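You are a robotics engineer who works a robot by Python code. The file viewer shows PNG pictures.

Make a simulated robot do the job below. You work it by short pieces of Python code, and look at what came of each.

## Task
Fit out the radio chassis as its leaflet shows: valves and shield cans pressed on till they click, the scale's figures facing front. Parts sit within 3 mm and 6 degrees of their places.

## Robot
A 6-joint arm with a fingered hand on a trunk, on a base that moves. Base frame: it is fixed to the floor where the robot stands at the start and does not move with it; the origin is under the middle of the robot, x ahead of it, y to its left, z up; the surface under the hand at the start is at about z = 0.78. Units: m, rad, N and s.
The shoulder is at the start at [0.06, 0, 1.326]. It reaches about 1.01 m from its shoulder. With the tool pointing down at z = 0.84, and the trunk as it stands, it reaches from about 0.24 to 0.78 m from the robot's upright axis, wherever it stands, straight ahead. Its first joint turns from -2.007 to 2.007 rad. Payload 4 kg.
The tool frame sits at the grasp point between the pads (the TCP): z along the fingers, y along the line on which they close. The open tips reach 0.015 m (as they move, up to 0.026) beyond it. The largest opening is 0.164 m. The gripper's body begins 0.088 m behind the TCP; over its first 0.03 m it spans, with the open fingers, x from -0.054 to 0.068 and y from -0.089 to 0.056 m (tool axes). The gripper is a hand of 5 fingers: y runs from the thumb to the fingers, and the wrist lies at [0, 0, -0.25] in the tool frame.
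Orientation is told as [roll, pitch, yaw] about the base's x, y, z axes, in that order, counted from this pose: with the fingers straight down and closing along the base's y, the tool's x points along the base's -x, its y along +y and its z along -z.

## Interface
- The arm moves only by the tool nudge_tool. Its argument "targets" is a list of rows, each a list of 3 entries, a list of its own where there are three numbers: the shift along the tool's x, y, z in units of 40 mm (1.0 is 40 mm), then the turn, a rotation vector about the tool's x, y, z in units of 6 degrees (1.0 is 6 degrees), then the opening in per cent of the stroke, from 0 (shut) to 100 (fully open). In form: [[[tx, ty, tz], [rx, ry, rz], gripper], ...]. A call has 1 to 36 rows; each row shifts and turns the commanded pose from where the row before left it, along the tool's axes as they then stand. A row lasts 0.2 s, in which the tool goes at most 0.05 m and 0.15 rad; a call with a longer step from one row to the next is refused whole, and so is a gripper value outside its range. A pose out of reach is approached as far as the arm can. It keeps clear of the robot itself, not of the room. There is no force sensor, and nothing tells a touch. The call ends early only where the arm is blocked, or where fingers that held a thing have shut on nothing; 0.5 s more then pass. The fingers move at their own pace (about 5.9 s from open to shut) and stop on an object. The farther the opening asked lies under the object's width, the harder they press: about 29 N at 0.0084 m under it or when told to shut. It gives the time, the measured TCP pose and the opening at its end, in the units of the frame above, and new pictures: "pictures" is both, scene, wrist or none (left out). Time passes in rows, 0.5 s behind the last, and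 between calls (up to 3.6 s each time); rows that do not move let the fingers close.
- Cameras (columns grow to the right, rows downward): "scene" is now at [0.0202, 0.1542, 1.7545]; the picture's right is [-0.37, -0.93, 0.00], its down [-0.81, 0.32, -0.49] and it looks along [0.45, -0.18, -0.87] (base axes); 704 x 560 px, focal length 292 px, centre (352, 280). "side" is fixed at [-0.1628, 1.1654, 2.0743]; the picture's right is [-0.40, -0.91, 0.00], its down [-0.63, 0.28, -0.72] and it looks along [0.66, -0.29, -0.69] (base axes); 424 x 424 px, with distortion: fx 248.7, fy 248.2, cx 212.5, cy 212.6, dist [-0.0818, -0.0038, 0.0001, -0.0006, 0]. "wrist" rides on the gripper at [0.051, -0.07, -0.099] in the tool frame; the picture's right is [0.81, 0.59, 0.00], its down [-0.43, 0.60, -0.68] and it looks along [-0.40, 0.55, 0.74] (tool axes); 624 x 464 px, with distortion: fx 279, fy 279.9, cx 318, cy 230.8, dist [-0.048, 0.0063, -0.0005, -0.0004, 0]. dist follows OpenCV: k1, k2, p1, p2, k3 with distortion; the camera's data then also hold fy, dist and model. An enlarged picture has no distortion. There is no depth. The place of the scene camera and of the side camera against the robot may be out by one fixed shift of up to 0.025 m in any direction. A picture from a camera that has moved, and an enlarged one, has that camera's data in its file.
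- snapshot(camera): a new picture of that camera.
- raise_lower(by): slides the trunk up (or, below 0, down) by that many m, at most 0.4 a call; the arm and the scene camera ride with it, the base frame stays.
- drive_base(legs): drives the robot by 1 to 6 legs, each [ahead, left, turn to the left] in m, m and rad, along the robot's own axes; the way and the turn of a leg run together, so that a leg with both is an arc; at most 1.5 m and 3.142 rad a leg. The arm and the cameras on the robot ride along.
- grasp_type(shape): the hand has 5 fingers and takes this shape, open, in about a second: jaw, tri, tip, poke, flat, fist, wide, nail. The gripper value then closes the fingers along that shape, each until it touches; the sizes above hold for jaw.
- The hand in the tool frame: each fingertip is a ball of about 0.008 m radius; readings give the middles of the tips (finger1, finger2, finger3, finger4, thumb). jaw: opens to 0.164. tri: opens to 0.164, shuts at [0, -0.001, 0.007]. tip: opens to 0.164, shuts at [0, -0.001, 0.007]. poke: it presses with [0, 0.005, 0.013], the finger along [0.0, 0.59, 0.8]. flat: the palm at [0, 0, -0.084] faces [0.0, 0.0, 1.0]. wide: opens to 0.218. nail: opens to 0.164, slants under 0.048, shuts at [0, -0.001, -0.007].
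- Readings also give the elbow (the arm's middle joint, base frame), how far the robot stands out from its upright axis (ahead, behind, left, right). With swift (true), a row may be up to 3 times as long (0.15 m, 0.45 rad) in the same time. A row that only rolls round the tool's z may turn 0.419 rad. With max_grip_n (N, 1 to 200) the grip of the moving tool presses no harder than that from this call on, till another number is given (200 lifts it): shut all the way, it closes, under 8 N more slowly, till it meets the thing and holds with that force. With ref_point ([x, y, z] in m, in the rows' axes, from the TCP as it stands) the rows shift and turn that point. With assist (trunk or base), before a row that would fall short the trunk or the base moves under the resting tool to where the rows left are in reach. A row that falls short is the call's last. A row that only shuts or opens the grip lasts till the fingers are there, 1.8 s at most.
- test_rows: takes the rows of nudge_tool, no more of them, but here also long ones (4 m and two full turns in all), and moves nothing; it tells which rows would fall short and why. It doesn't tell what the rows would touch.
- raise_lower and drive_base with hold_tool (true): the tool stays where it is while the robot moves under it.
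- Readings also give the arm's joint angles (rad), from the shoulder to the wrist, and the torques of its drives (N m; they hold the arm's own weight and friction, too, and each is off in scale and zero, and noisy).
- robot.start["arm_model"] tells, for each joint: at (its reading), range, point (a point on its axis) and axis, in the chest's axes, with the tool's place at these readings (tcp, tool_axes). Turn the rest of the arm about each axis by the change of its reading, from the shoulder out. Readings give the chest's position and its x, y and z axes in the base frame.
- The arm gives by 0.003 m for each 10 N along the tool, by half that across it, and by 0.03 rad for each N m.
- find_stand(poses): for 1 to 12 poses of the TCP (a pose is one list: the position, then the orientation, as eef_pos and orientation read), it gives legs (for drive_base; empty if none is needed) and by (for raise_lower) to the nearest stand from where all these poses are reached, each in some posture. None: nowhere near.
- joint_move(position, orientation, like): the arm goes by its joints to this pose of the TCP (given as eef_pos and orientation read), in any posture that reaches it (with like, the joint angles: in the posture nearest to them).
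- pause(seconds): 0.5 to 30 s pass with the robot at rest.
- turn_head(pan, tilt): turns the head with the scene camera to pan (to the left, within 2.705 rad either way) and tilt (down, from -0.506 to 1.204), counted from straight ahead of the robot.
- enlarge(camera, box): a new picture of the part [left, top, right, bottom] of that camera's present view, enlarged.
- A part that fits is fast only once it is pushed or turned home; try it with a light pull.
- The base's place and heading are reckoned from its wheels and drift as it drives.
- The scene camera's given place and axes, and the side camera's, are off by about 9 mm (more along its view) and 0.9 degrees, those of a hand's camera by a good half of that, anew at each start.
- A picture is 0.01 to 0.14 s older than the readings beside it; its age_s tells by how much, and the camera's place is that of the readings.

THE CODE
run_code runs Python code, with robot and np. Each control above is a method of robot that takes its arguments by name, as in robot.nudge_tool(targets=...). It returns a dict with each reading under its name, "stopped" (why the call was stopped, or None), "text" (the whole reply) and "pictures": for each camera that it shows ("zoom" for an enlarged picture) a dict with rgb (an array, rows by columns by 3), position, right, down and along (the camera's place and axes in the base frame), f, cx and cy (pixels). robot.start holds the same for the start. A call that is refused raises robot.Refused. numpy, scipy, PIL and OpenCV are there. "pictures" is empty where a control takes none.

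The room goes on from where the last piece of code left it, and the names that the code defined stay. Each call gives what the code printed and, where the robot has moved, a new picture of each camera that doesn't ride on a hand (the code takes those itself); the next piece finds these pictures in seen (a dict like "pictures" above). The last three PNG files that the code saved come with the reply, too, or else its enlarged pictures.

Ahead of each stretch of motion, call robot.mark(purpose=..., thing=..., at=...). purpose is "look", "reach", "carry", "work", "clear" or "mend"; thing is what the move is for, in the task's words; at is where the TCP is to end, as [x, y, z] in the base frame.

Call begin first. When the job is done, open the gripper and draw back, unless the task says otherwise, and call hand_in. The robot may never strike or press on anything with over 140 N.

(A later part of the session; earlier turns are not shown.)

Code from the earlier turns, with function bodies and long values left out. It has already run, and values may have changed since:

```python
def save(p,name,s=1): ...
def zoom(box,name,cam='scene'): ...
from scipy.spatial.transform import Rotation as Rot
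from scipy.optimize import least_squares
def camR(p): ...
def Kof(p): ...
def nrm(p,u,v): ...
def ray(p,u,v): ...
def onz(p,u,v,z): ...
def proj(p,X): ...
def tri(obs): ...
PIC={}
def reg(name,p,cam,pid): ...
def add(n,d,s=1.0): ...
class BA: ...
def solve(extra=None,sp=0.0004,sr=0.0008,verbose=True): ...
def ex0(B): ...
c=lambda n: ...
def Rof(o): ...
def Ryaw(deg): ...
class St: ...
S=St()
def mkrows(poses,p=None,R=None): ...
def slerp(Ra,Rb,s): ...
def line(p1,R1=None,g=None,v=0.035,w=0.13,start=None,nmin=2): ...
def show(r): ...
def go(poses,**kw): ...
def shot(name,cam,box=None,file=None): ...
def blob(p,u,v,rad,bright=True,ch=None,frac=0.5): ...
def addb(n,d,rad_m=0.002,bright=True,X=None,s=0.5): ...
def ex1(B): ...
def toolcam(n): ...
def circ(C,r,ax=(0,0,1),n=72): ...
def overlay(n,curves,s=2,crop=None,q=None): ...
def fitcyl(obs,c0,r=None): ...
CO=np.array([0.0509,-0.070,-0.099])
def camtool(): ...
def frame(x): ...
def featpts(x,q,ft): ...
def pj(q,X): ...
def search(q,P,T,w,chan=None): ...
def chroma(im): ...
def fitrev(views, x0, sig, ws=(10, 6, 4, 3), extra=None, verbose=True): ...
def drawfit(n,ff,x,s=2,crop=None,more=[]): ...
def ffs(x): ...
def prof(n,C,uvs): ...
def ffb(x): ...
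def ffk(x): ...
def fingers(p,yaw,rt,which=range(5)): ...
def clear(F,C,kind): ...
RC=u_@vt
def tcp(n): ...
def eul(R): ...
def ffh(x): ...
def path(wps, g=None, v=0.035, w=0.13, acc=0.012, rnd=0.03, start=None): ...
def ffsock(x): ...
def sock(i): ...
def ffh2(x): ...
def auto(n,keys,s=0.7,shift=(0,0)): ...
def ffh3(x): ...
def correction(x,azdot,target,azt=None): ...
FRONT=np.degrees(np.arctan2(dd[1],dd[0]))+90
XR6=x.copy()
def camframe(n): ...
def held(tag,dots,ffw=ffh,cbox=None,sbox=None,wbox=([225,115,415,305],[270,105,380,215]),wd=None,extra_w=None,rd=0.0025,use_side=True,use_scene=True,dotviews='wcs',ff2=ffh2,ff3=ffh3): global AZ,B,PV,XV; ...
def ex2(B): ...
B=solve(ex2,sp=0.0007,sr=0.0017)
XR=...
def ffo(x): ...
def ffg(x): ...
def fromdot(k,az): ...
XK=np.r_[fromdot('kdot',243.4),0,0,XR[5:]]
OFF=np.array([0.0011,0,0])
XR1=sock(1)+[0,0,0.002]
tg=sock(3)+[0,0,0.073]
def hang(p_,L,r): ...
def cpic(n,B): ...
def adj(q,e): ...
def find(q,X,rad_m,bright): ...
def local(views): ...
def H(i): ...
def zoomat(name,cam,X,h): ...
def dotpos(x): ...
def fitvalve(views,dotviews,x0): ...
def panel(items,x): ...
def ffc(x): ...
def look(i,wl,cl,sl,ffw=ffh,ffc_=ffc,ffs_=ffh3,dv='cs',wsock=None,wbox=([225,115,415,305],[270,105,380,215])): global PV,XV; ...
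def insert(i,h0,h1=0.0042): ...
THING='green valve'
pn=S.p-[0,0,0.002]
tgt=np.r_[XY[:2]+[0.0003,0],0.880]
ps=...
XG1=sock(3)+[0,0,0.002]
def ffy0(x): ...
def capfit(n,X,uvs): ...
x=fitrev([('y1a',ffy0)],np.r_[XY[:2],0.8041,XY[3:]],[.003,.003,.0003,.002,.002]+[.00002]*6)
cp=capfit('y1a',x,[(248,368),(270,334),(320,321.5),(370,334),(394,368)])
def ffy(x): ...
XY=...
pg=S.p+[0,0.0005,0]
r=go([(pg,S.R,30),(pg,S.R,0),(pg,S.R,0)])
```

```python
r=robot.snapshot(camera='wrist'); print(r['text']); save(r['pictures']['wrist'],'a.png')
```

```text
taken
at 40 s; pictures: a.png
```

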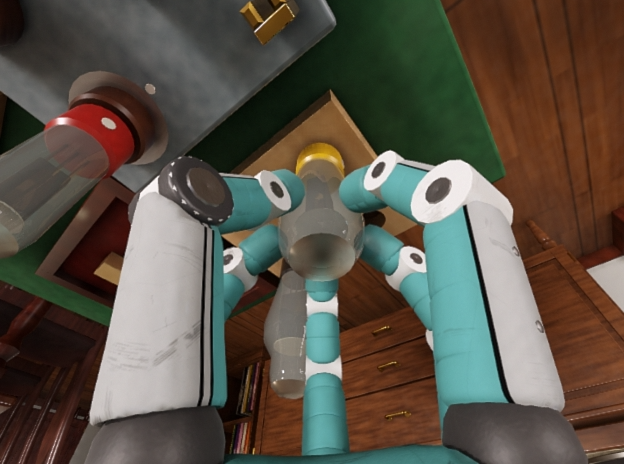

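```python
THING='yellow valve'
tg=sock(4)+[0,0,0.0755+0.024]
robot.mark(purpose='carry',thing=THING,at=list(map(float,sock(4)+[0,0,0.078])))
ps=path([(np.r_[S.p[:2],0.99],None),(np.r_[0.556,0.17,1.03],Ryaw(1)),(np.r_[tg[:2],1.03]+OFF,Ryaw(10.5)),(tg+OFF,None)],acc=0.008,rnd=0.04)
cl=[round(float(min(clear(np.r_[fingers(p_-OFF,np.degrees(eul(R_)[2]),0.026),hang(p_,0.095,0.02)],C,k) for p_,R_,g_ in ps)),4) for C,k in((XK,'k'),(XG1,'s'),(XR1,'s'))]; print(len(ps),cl); assert min(cl)>0.008
r=go([(S.p,S.R,0)]*2+ps)
shot('y2','wrist',file='b.png'); T,R=tcp('y2'); XV=np.r_[S.p-OFF-[0,0,0.0755],0,0,0.0154,0.0172,0.0132,0.0199,0.0142,0.0922,np.radians(FRONT)]; PV='y2'
def ffyc(x):
    rb,zb,rg,zg,rc,zc_=x[5:11]
    return [('c',rb,0,-60,60),('c',rg,zg,-30,30,'chroma')]
def ffyw(x):
    rb,zb,rg,zg,rc,zc_=x[5:11]
    return [('c',rb,0,-55,55),('c',rg,zg,-35,35,'chroma'),('c',rc,zc_,-70,70)]
def ffb0(x): return [('c',x[5],0,-60,60)]
x=look(4,['d4','h4R'],H(2)+['d3','d4','h4F'],['d2','d3','d4','h4F'],ffw=ffyw,ffc_=ffyc,ffs_=ffb0,wbox=([225,100,415,300],[270,90,380,200]))
```

```text
19 [0.0292, 0.0187, 0.0256]
t 44.5 pos [0.5674, 0.0115, 0.9415] cmd [0.5699 0.0105 0.939 ] ori [-0.001, -0.002, 0.186] w 0.0468 stopped None
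 q [-0.019, 0.833, 0.0, 1.838, 0.002, 0.469, -1.738] tau [-0.53, -24.49, -0.42, -5.17, -0.17, 0.16, -0.1] chest [0.003, 0.0001, 1.3258]
local ('wrist', 21) [ 0.0002 -0.      0.0003 -0.     -0.0001  0.0002] {'d4': 0.5, 'h4R': 0.6}
local ('scene', 21) [ 0.0001 -0.     -0.     -0.0001 -0.0001 -0.    ] {'h2F': 1.9, 'h2R': 1.0, 'h2K': 0.3, 'd2': 1.1, 'd3': 1.0, 'd4': 0.4, 'h4F': 0.5}
local ('side', 21) [ 0.0001  0.      0.      0.0001 -0.0002  0.    ] {'d3': 1.1, 'd4': 0.5, 'h4F': 0.6}
fit [ 0.5696  0.0122  0.8645  0.0594 -0.023   0.0154  0.0172  0.0132  0.0199  0.0142  0.0922  2.9953] 
 sd [0.0001 0.0001 0.0001 0.001  0.0009 0.     0.     0.     0.     0.     0.     0.0088] 
 res [(18, 0.01), (11, 1.25), (23, 0.13), (18, 0.25), (10, 2.77), 0, (20, 0.25), (10, 1.52), (20, 0.25)]
 dot res [0.02 0.47 0.06 0.15] az 171.61857610083754
moved in hand [ 0.0008  0.0017  0.001   0.0594 -0.023 ] 
ERR [0.0008 0.0017 0.025 ] tilt [ 0.0594 -0.023 ] az 0.994665474336017
at 45 s; pictures: scene, side, b.png, a.png
```

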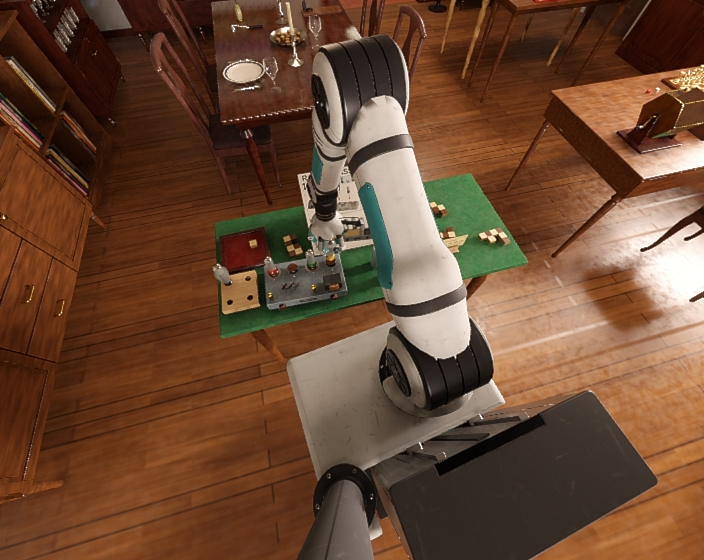

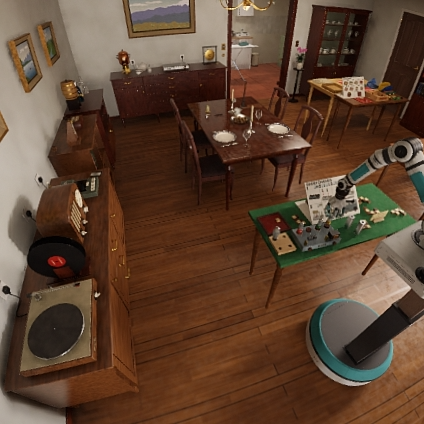

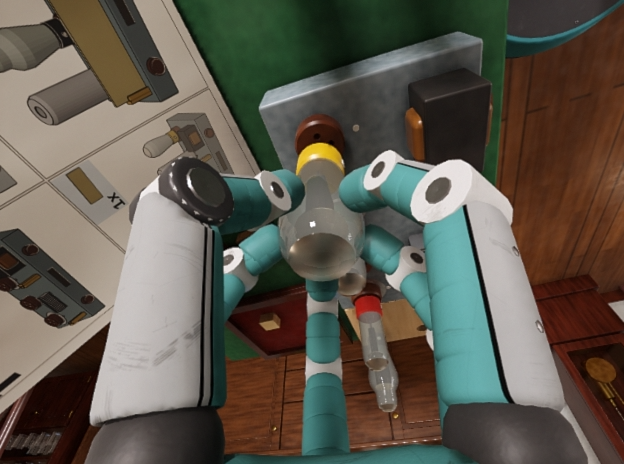

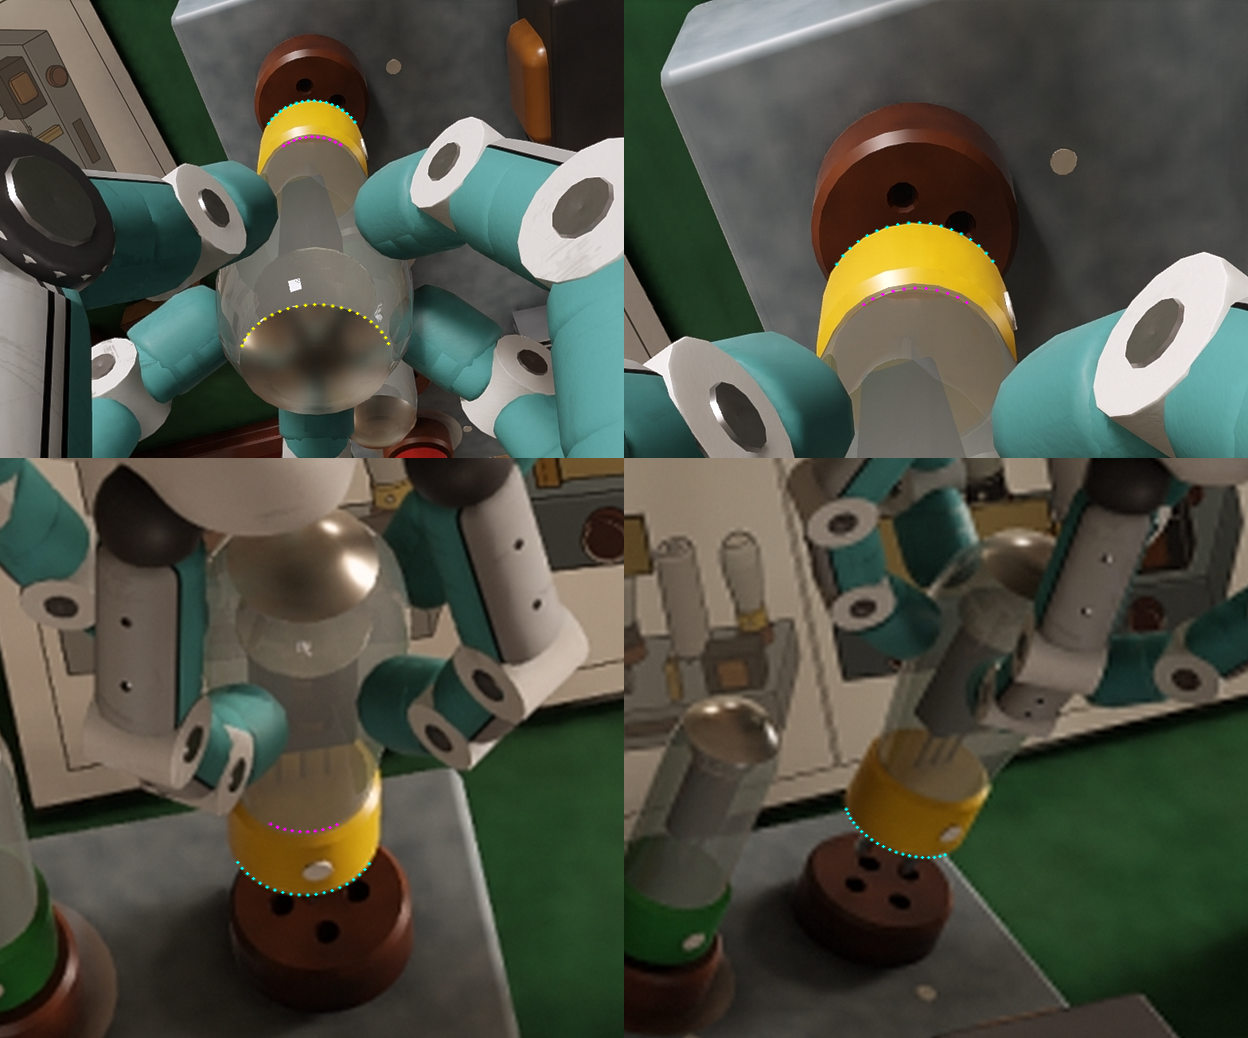

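```python
print(S.r['fingertips'])
def ffyc(x):
    rb,zb,rg,zg,rc,zc_=x[5:11]
    return [('c',rb,0,-60,60),('c',rc,zc_,-70,70)]
def ffyw(x):
    rb,zb,rg,zg,rc,zc_=x[5:11]
    return [('c',rb,0,-70,70),('l',rb,0.003,rb,0.016,1),('c',rc,zc_,-70,70)]
x=fitvalve([('w21a',ffyw),('w21b',ffyw),('c21',ffyc),('s21',ffb0)],['c21','s21'],XV); XV=x
print(x[:3]-sock(4))
panel([('w21a',ffyw,1,None),('w21b',ffyw,1,None),('c21',ffyc,2,[200,110,512,400]),('s21',ffyc,2,[56,40,368,330])],x)
```

```text
[[0.0252, -0.0083, 0.0038], [0.0148, 0.0201, 0.0038], [-0.0142, 0.02, 0.0042], [-0.0235, -0.0086, 0.0038], [0.0004, -0.0271, 0.0043]]
fit [ 0.5697  0.0122  0.8645  0.0587 -0.0231  0.0154  0.0172  0.0132  0.0199  0.0142  0.0922  2.9958] 
 sd [0.     0.0001 0.0001 0.0008 0.0009 0.     0.     0.     0.     0.     0.     0.0084] 
 res [(23, 0.24), (8, 0.5), (23, 0.27), (23, 0.27), (8, 0.26), 0, (20, 0.25), (23, 0.48), (20, 0.26)]
 dot res [0.04 0.3  0.   0.04] az 171.64822941097592
[0.0009 0.0017 0.025 ]
at 45 s; pictures: a.png
```

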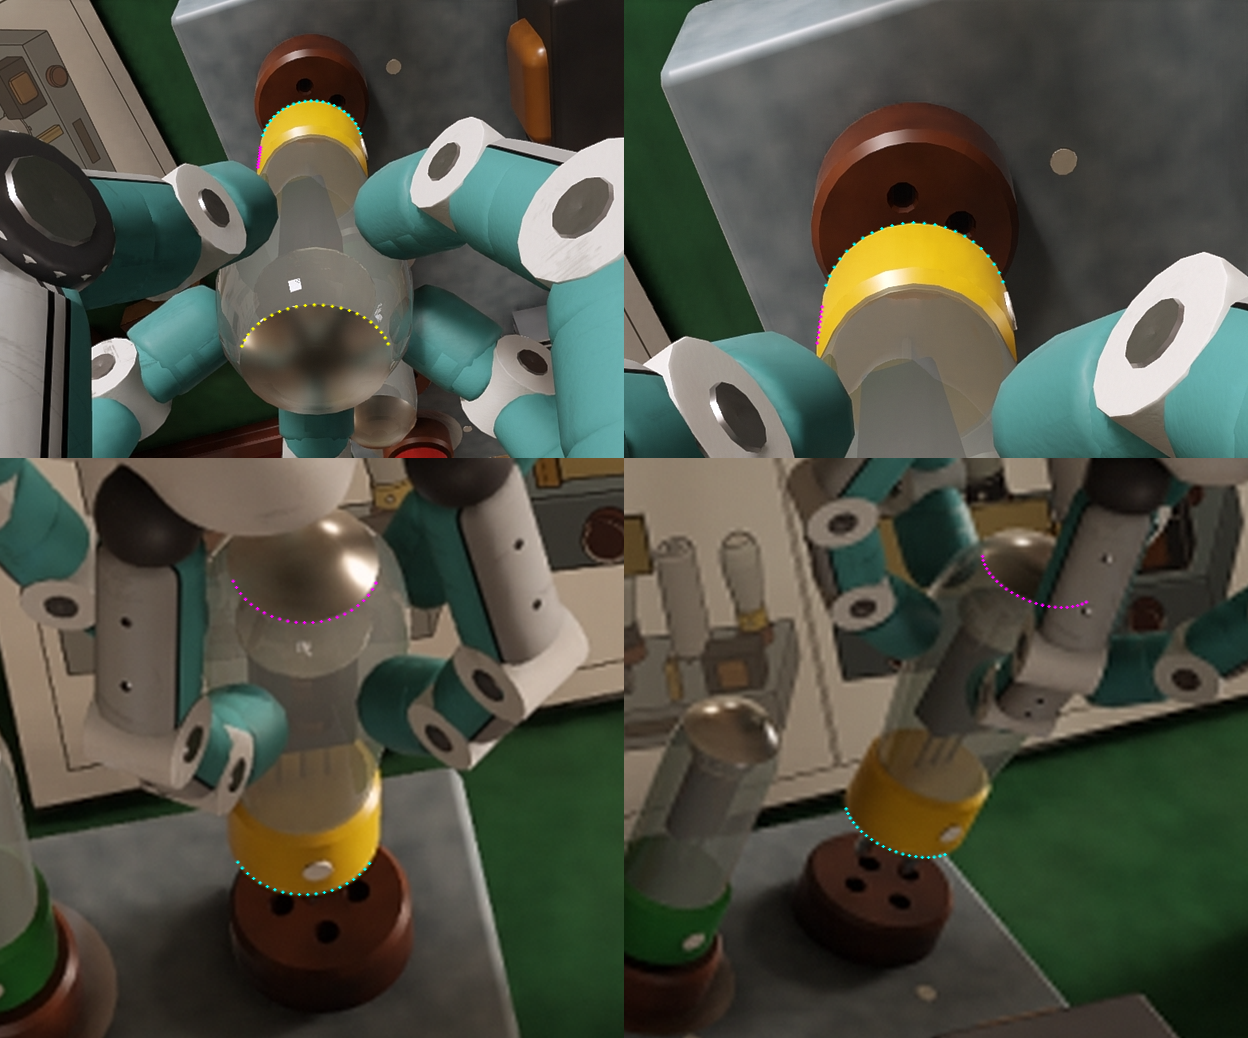

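```python
pa,Ra=correction(XV,np.degrees(XV[11]),sock(4)+[0,0,0.018])
r=go(line(pa,Ra,v=0.007,w=0.03))
LY=lambda wl=['d4'],h=[]:look(4,wl,H(2)+['d3','d4']+h,['d3','d4']+h,ffw=ffyw,ffc_=ffyc,ffs_=ffb0,wbox=([225,100,415,300],[270,90,380,200]))
x=LY(['d4','h4R'],['h4F'])
```

```text
t 45.5 pos [0.5693, 0.0133, 0.9342] cmd [0.5707 0.0132 0.9319] ori [-0.051, 0.033, 0.161] w 0.0468 stopped None
 q [-0.051, 0.862, 0.0, 1.801, -0.11, 0.506, -1.587] tau [-0.31, -24.16, 0.01, -5.32, -0.27, 0.34, -0.1] chest [0.003, 0.0002, 1.3258]
local ('wrist', 22) [ 0.0006 -0.0007 -0.0002 -0.0006 -0.0005 -0.0002] {'d4': 0.2}
local ('scene', 22) [ 0.0001 -0.     -0.0001 -0.0001 -0.0001 -0.    ] {'h2F': 1.3, 'h2R': 1.7, 'h2K': 0.8, 'd2': 0.8, 'd3': 0.2, 'd4': 0.1, 'h4F': 0.5}
local ('side', 22) [ 0.0001  0.      0.      0.0001 -0.0002 -0.    ] {'d3': 1.1, 'd4': 0.5, 'h4F': 0.9}
fit [ 0.5693  0.0097  0.8576 -0.0027  0.0037  0.0154  0.0172  0.0132  0.0199  0.0142  0.0922  2.973 ] 
 sd [0.0001 0.0001 0.0001 0.0009 0.0009 0.     0.     0.     0.     0.     0.     0.0084] 
 res [(23, 0.25), (8, 0.76), (23, 0.25), (23, 0.47), (8, 0.78), 0, (20, 0.49), (23, 0.25), (20, 0.24)]
 dot res [ 0.02 -0.18 -0.05  0.13] az 170.34120328160003
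moved in hand [ 0.0003  0.0005 -0.0016 -0.0055  0.002 ] 
ERR [ 0.0005 -0.0008  0.0181] tilt [-0.0027  0.0037] az -0.28270734490149607
at 46 s; pictures: scene, side, a.png
```

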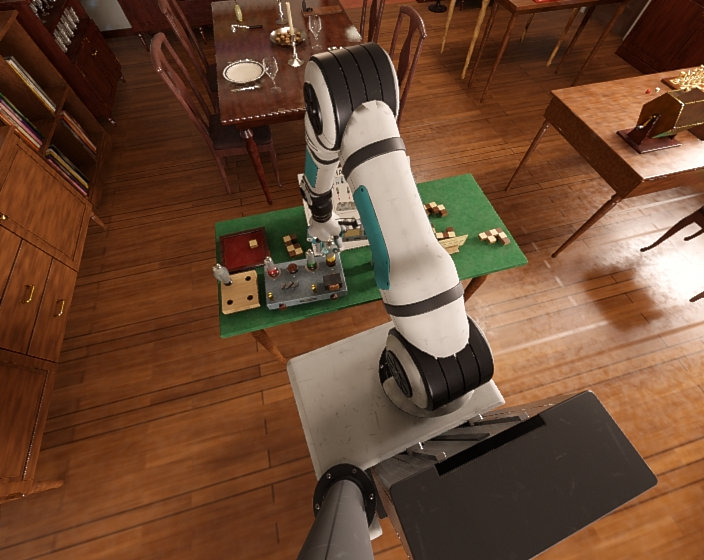

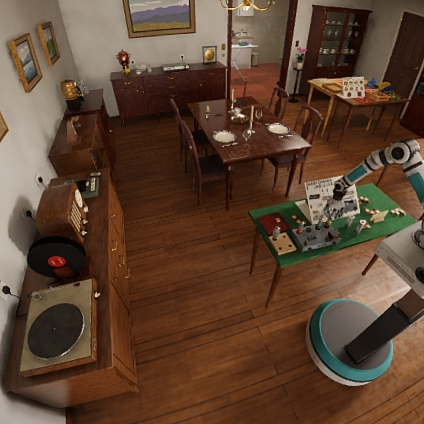

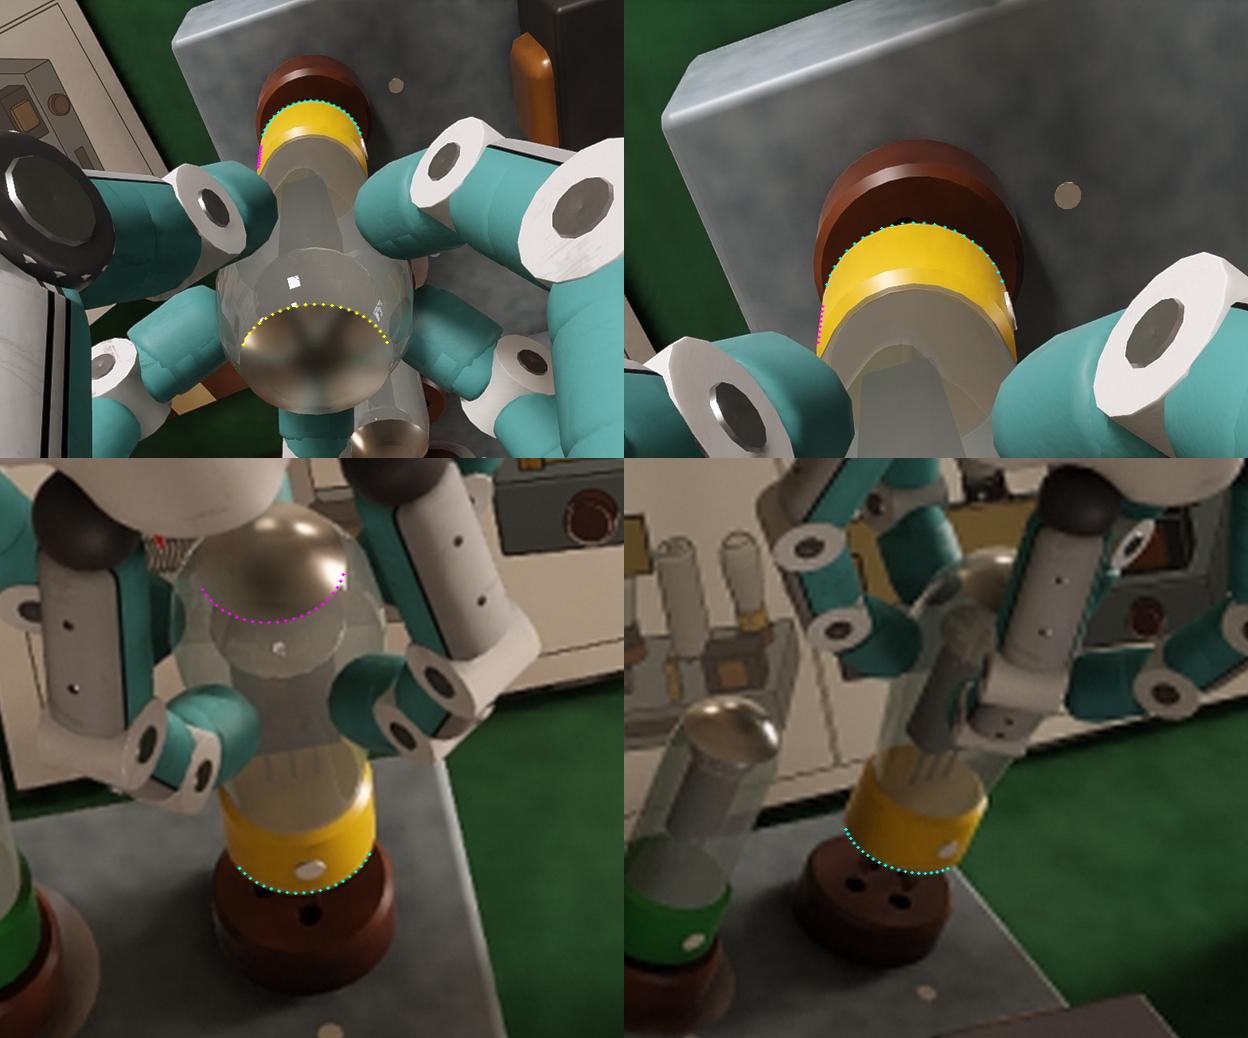

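```python
r=insert(4,0.0165)
x=LY()
```

```text
t 47.3 pos [0.5676, 0.0125, 0.9197] cmd [0.57   0.0138 0.918 ] ori [-0.053, 0.034, 0.171] w 0.0468 stopped None
 q [-0.051, 0.895, 0.0, 1.791, -0.115, 0.485, -1.588] tau [-0.22, -23.2, -0.24, -5.05, -0.25, 0.26, -0.1] chest [0.0029, 0.0002, 1.3258]
local ('wrist', 23) [-0.0008 -0.0003 -0.0001 -0.0002  0.0005  0.0002] {'d4': 0.1}
local ('scene', 23) [ 0.0001 -0.     -0.0001 -0.0001 -0.     -0.    ] {'h2F': 0.9, 'h2R': 1.9, 'h2K': 0.5, 'd2': 0.5, 'd3': 1.0, 'd4': 0.5}
local ('side', 23) [ 0.0001  0.      0.      0.0001 -0.0002  0.0001] {'d3': 1.2, 'd4': 1.0}
fit [ 0.5683  0.0104  0.8433  0.0039 -0.0029  0.0154  0.0172  0.0132  0.0199  0.0142  0.0922  2.985 ] 
 sd [0.     0.     0.0001 0.0008 0.0009 0.     0.     0.     0.     0.     0.     0.0086] 
 res [(23, 0.25), (8, 0.5), (22, 0.24), (23, 0.26), (8, 0.25), 0, (20, 0.25), (23, 0.5), (20, 0.25)]
 dot res [-0.04  0.44  0.24  0.6 ] az 171.02741931555346
moved in hand [ 0.     -0.0004  0.0018  0.0085 -0.0061] 
ERR [-0.0005 -0.0001  0.0039] tilt [ 0.0039 -0.0029] az 0.4035086890519324
at 47 s; pictures: scene, side, a.png
```

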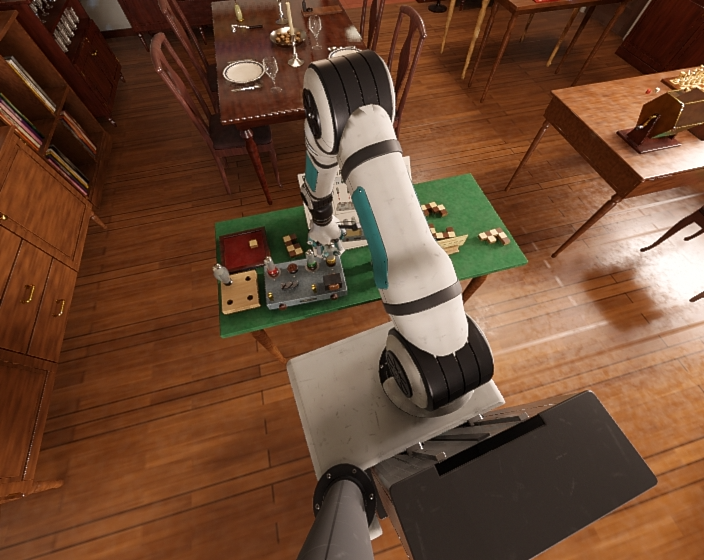

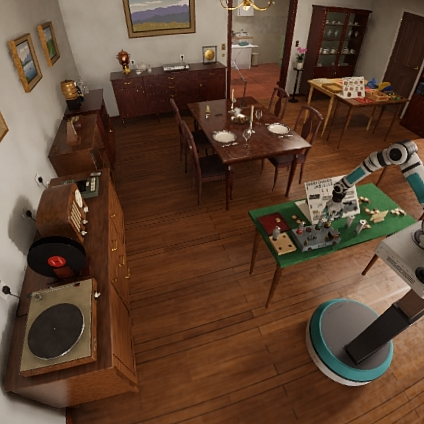

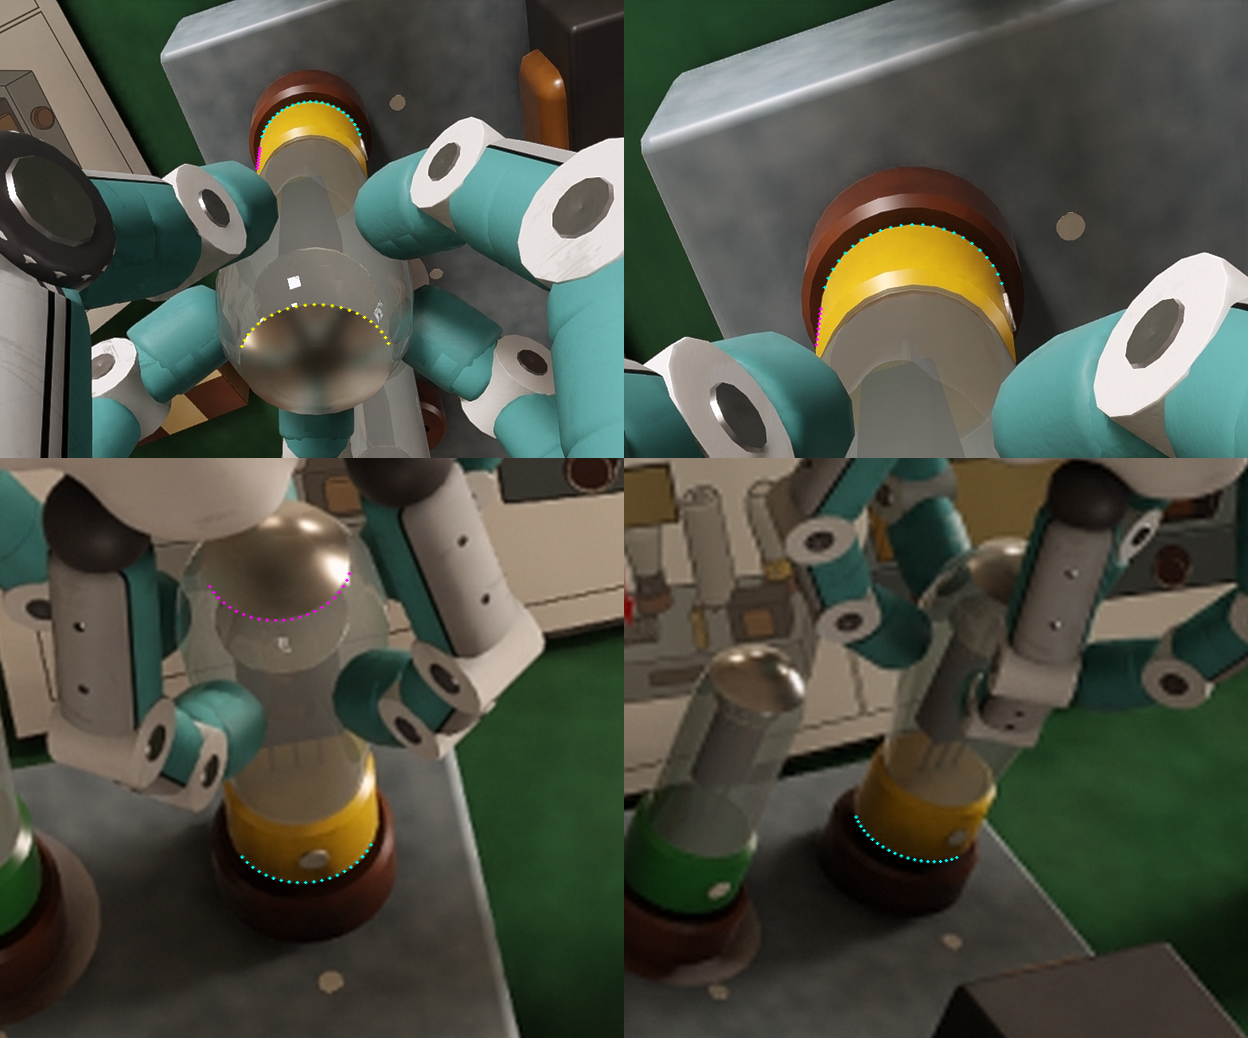

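```python
pin=S.p+[0.0003,0,0]
r=go([(pin-[0,0,d],S.R,0) for d in(0.002,0.005,0.008,0.011,0.0135)])
x=LY()
```

```text
t 48.6 pos [0.5689, 0.0131, 0.9169] cmd [0.5703 0.0138 0.9045] ori [-0.053, 0.03, 0.173] w 0.0485 stopped None
 q [-0.052, 0.909, 0.0, 1.775, -0.122, 0.485, -1.581] tau [0.2, -11.34, -0.46, -1.1, -0.25, -0.66, -0.15] chest [-0.0011, 0.0014, 1.3276]
local ('wrist', 24) [ 0.0006  0.0007  0.0003  0.0005 -0.0004 -0.0001] {'d4': 0.1}
local ('scene', 24) [ 0.0001 -0.0001 -0.0001  0.     -0.     -0.0003] {'h2F': 0.9, 'h2R': 1.0, 'h2K': 0.5, 'd2': 0.8, 'd3': 0.4, 'd4': 0.5}
local ('side', 24) [ 0.0001  0.      0.      0.0001 -0.0002  0.0001] {'d3': 1.2, 'd4': 1.1}
fit [ 0.5687  0.0106  0.8422 -0.0036 -0.0003  0.0154  0.0172  0.0132  0.0199  0.0142  0.0922  2.9913] 
 sd [0.0001 0.0001 0.0001 0.0008 0.0009 0.     0.     0.     0.     0.     0.     0.0105] 
 res [(23, 0.24), (8, 0.5), (23, 0.23), (23, 0.26), (8, 0.74), 0, (20, 0.5), (23, 0.27), (20, 0.25)]
 dot res [ 0.29  0.24 -0.27  0.4 ] az 171.38899293389838
moved in hand [-0.0004  0.0002  0.001  -0.0049  0.0055] 
ERR [-0.0001  0.0001  0.0027] tilt [-0.0036 -0.0003] az 0.7650823073968525
at 49 s; pictures: scene, side, a.png
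```

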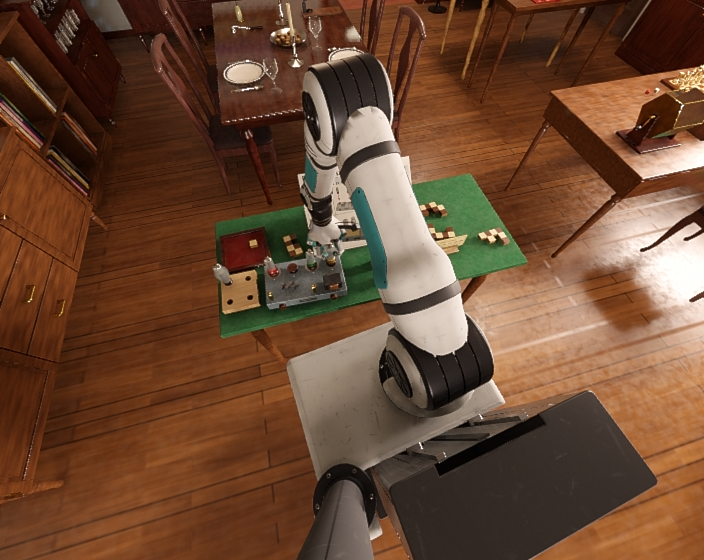

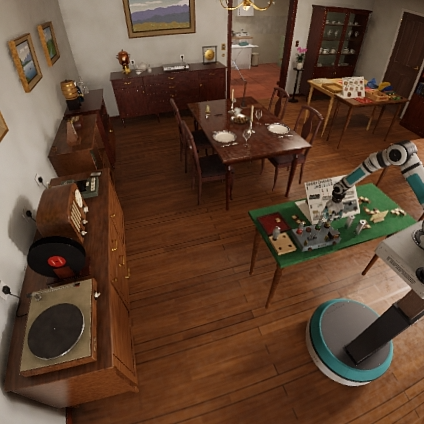

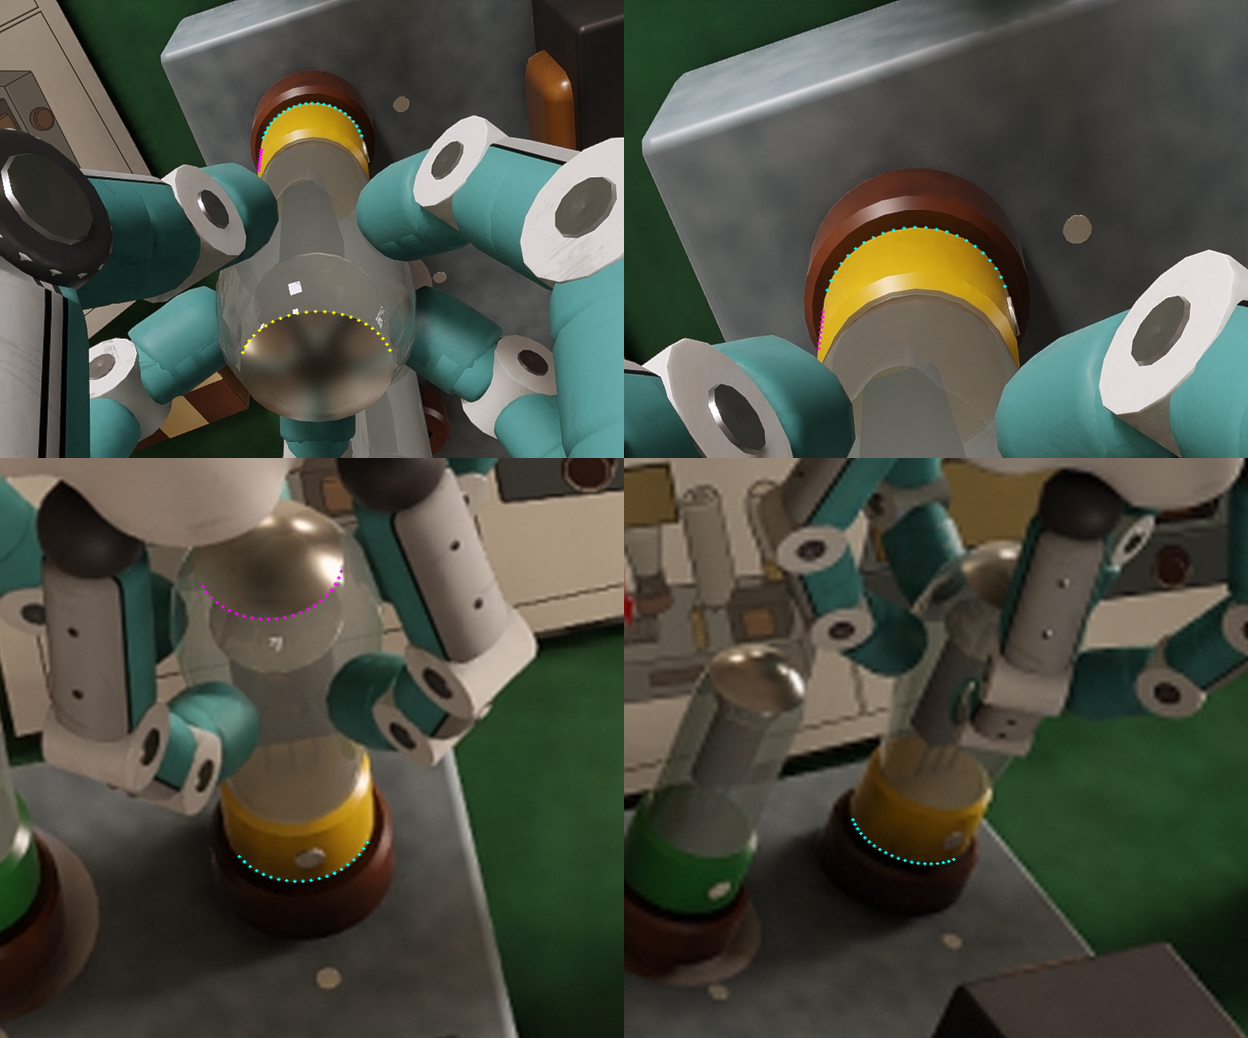

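```python
r=go([(pin-[0,0,d],S.R,0) for d in(0.009,0.004,0.001,-0.0007)])
x=LY()
```

```text
t 49.6 pos [0.5681, 0.0146, 0.9171] cmd [0.5703 0.0138 0.9187] ori [-0.052, 0.036, 0.17] w 0.0486 stopped None
 q [-0.052, 0.899, 0.0, 1.785, -0.117, 0.489, -1.585] tau [-0.02, -27.74, -0.04, -6.19, -0.25, 0.04, -0.17] chest [0.003, 0.0011, 1.3247]
local ('wrist', 25) [ 0.0001  0.0003  0.0001  0.0003 -0.0001 -0.    ] {'d4': 0.1}
local ('scene', 25) [ 0.     -0.     -0.     -0.0001 -0.      0.0001] {'h2F': 1.3, 'h2R': 1.8, 'h2K': 0.9, 'd2': 1.0, 'd3': 0.3, 'd4': 0.3}
local ('side', 25) [ 0.0001  0.      0.      0.0001 -0.0002  0.0001] {'d3': 1.2, 'd4': 1.0}
fit [ 0.5687  0.0107  0.8421  0.0005 -0.0018  0.0154  0.0172  0.0132  0.0199  0.0142  0.0922  2.9925] 
 sd [0.0001 0.0001 0.0001 0.0009 0.001  0.     0.     0.     0.     0.     0.     0.009 ] 
 res [(23, 0.25), (8, 0.5), (23, 0.26), (23, 0.26), (8, 0.25), 0, (20, 0.0), (23, 0.74), (20, 0.26)]
 dot res [ 0.17  0.73 -0.07  0.62] az 171.459705007032
moved in hand [ 0.0005 -0.0002 -0.0008  0.0018 -0.0079] 
ERR [-0.0001  0.0001  0.0026] tilt [ 0.0005 -0.0018] az 0.8357943805304728
at 50 s; pictures: scene, side, a.png
```

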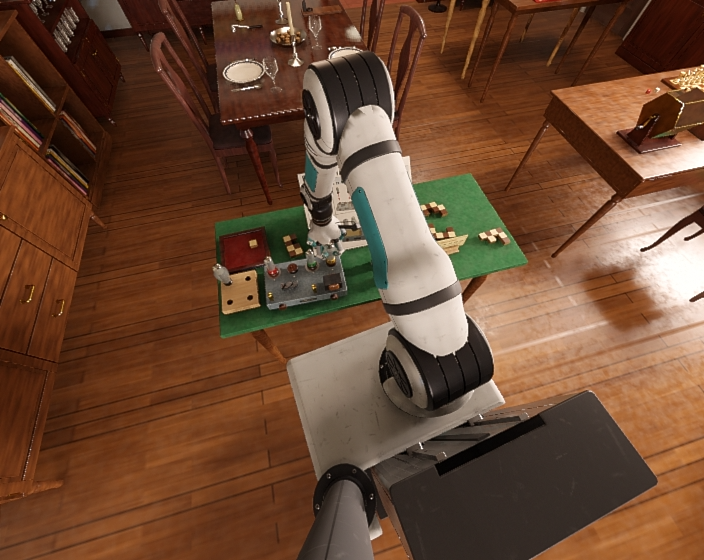

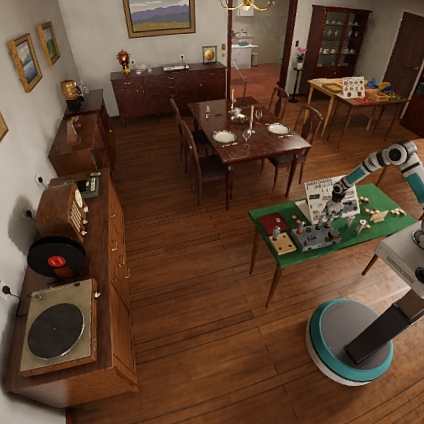

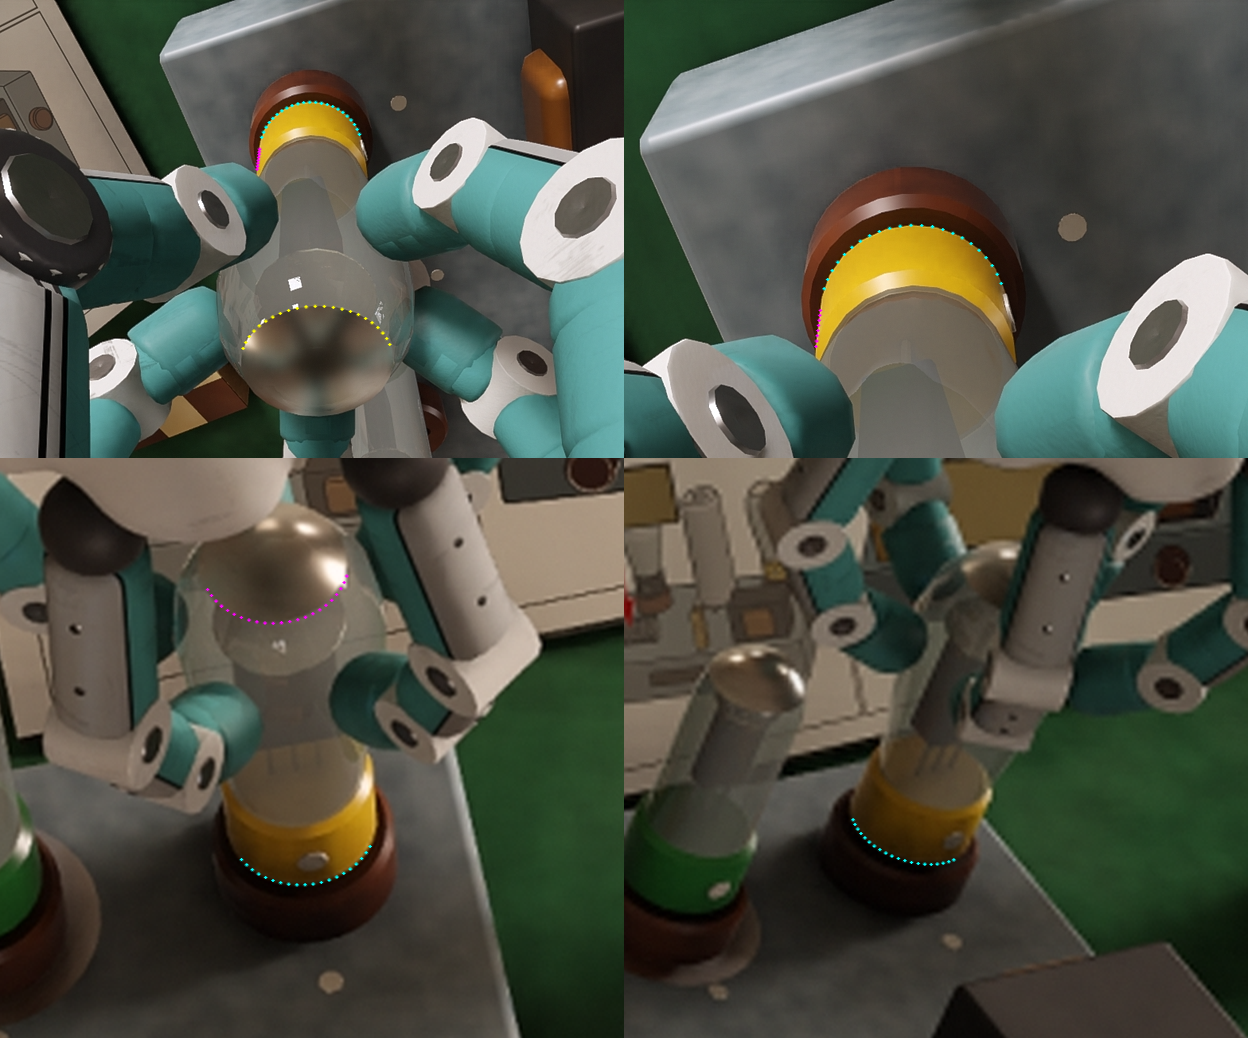

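```python
robot.mark(purpose='clear',thing='yellow valve',at=[float(S.p[0]),float(S.p[1]),0.98])
pn=S.p-[0,0,0.0025]
r=go([(pn,S.R,0),(pn,S.R,36)])
print(r['fingertips'])
THING='black valve'
tgt=np.r_[XK[:2]+[0.0002,0.0003],0.877]
robot.mark(purpose='reach',thing=THING,at=list(map(float,tgt)))
ps=path([(np.r_[S.p[:2]-[0,0.002],0.985],None),(np.r_[tgt[:2],0.975]+OFF,Ryaw(46)),(tgt+OFF-[0,0,.001],None)],acc=0.008,rnd=0.03,g=39)
XY1=sock(4)+[0,0,0.002]
cl=[round(float(min(clear(fingers(p_-OFF,np.degrees(eul(R_)[2]),0.039),C,k) for p_,R_,g_ in ps)),4) for C,k in((XK,'k'),(XY1,'y'),(XR1,'s'),(XG1,'s'))]; print(len(ps),cl)
print(robot.test_rows(targets=mkrows(ps))['text'][:200])
assert r['grip_width']>0.055 and min(cl)>0.004
r=go(ps)
p=shot('k1','wrist',file='b.png'); p=shot('k1a','wrist',[225,105,415,345],'a.png'); print(tcp('k1')[0]); p=shot('k1b','wrist',[270,105,370,200],'c.png')
```

```text
t 51.3 pos [0.5689, 0.0143, 0.9177] cmd [0.5703 0.0138 0.9162] ori [-0.051, 0.034, 0.17] w 0.0577 stopped None
 q [-0.052, 0.902, 0.0, 1.784, -0.117, 0.485, -1.585] tau [-0.76, -24.32, -0.43, -4.72, -0.17, 0.22, -0.18] chest [0.0026, 0.001, 1.325]
[[0.0335, -0.0108, 0.0054], [0.0206, 0.0293, 0.006], [-0.0204, 0.0286, 0.0063], [-0.0335, -0.0109, 0.0061], [0.0004, -0.036, 0.0064]]
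20 [0.0067, 0.0067, 0.0426, 0.0074]
every row is in reach
fingertips at the last pose, as now bent (base frame): [[0.622, 0.351, 0.871], [0.602, 0.388, 0.871], [0.631, 0.418, 0.871], [0.669, 0.399, 0.871], [0.663, 0.358, 0.871]]
t 55.8 pos [0.6392, 0.3825, 0.8767] cmd [0.6382 0.3829 0.876 ] ori [-0.001, 0.001, 0.8] w 0.0642 stopped None
 q [-0.583, 1.377, 0.0, 0.881, 0.0, 0.881, -1.787] tau [-0.05, -30.92, -0.49, -7.94, -0.13, 0.14, -0.21] chest [0.0028, 0.003, 1.3244]
[0.6395 0.3835 0.876 ]
at 56 s; pictures: scene, side, b.png, a.png, c.png
```

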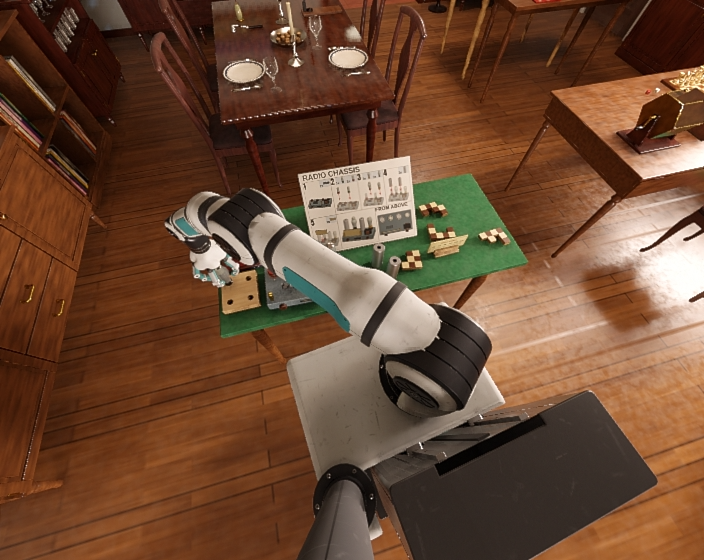

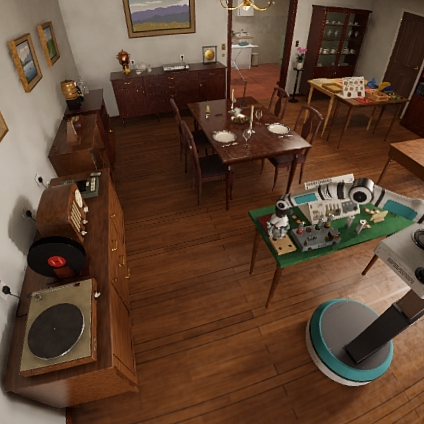

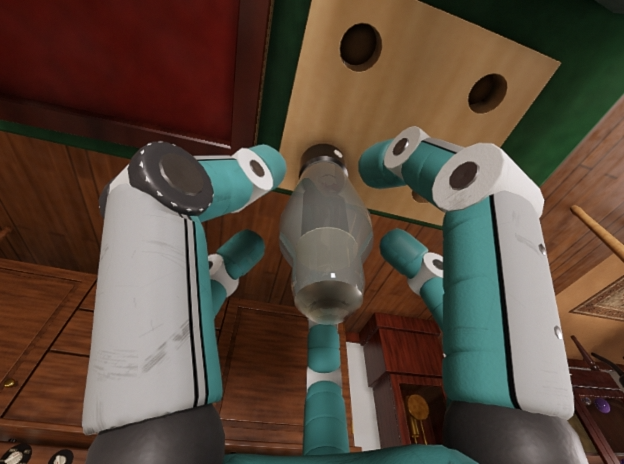

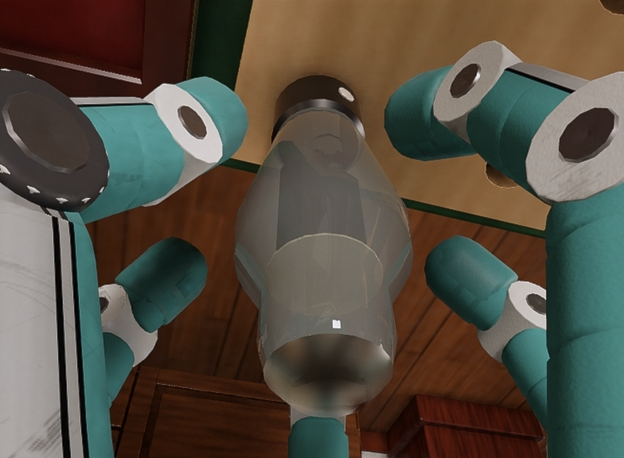

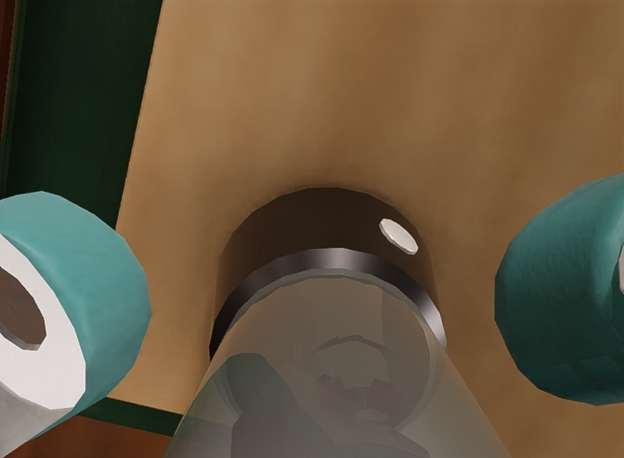

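```python
local([('k1b',['kdot'])])
def ffk0(x):
    rb,zb,rg,zg,rc,zc_=x[5:11]
    return [('c',rb,0,-60,60),('c',rb,zb,-70,70),('c',rg,zg,-50,50),('l',rb,0.003,rb,0.016,1)]
x=fitrev([('k1b',ffk0),('k1a',ffk0)],np.r_[XK[:2],0.8041,0,0,XR[5:11]],[.003,.003,.0003,.002,.002]+[.00002]*6)
cp=capfit('k1a',x,[(264,372),(285,344),(329,333.5),(372,343),(393,370)]); print(cp)
def ffkw(x): return ffk0(x)+[('c',x[9],x[10],-70,70)]
XK2=fitrev([('k1a',ffkw),('k1b',ffk0),('zv',ffkw),('w1b',ffkw)],np.r_[x[:9],cp],[.003,.003,.0003,.001,.001]+[.00002]*4+[.001]*2,ws=(5,4,3,3))
drawfit('k1a',ffkw,XK2,1).save('a.png')
def tcpc(n):
    # TCP from the registered camera
    q=cpic(n,B); cc=B.cam['wrist']; Rn=camR(q)@Rot.from_rotvec(cc[3:]).as_matrix().T; R=Rn@RC.T; return q['position']-Rn@cc[:3]-R@CO,R
T,R=tcpc('k1a'); print(T,eul(R),'valve at grip height',XK2[:3]+frame(XK2)[1][:,2]*0.07)
for n,X_ in (('w6a',XR6),('y1a',XY)):
    T_,R_=tcpc(n); A=frame(X_)[1][:,2]; print(n,R_.T@(X_[:3]+A*(T_[2]-.006-X_[2])-T_))
```

```text
local ('wrist', 27) [-0.0012 -0.0003 -0.     -0.0002  0.0005  0.0003] {'kdot': 0.1}
fit [ 0.6367  0.3826  0.8041 -0.0009  0.      0.0154  0.0172  0.0139  0.0196  0.0122  0.0727] 
 sd [0.     0.0001 0.0003 0.002  0.0018 0.     0.     0.0001 0.     0.     0.    ] 
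 res [(20, 0.28), (23, 0.24), (16, 0.25), (8, 0.6), (19, 0.24), (23, 0.24), (16, 0.25), (8, 0.41)]
[0.0131 0.1073]
fit [ 0.6368  0.3826  0.8041 -0.0011 -0.0004  0.0154  0.0172  0.0139  0.0196  0.0131  0.1071] 
 sd [0.     0.     0.0001 0.0009 0.0007 0.     0.     0.     0.     0.0001 0.0002] 
 res [(19, 0.25), (23, 0.25), (16, 0.25), (8, 0.38), (22, 0.26), (20, 0.25), (23, 0.26), (16, 0.26), (8, 0.63), (20, 0.25), (23, 0.25), (16, 0.0), (8, 0.25), (21, 0.25), (14, 0.25), (17, 0.25), (16, 0.25), (1, 0.75), (23, 0.0)]
[0.6382 0.3831 0.8759] [ 0.0016 -0.0011  0.7997] valve at grip height [0.6367 0.3827 0.8741]
w6a [ 0.0007 -0.0013  0.006 ]
y1a [-0.0006  0.001   0.006 ]
at 56 s; pictures: a.png
```

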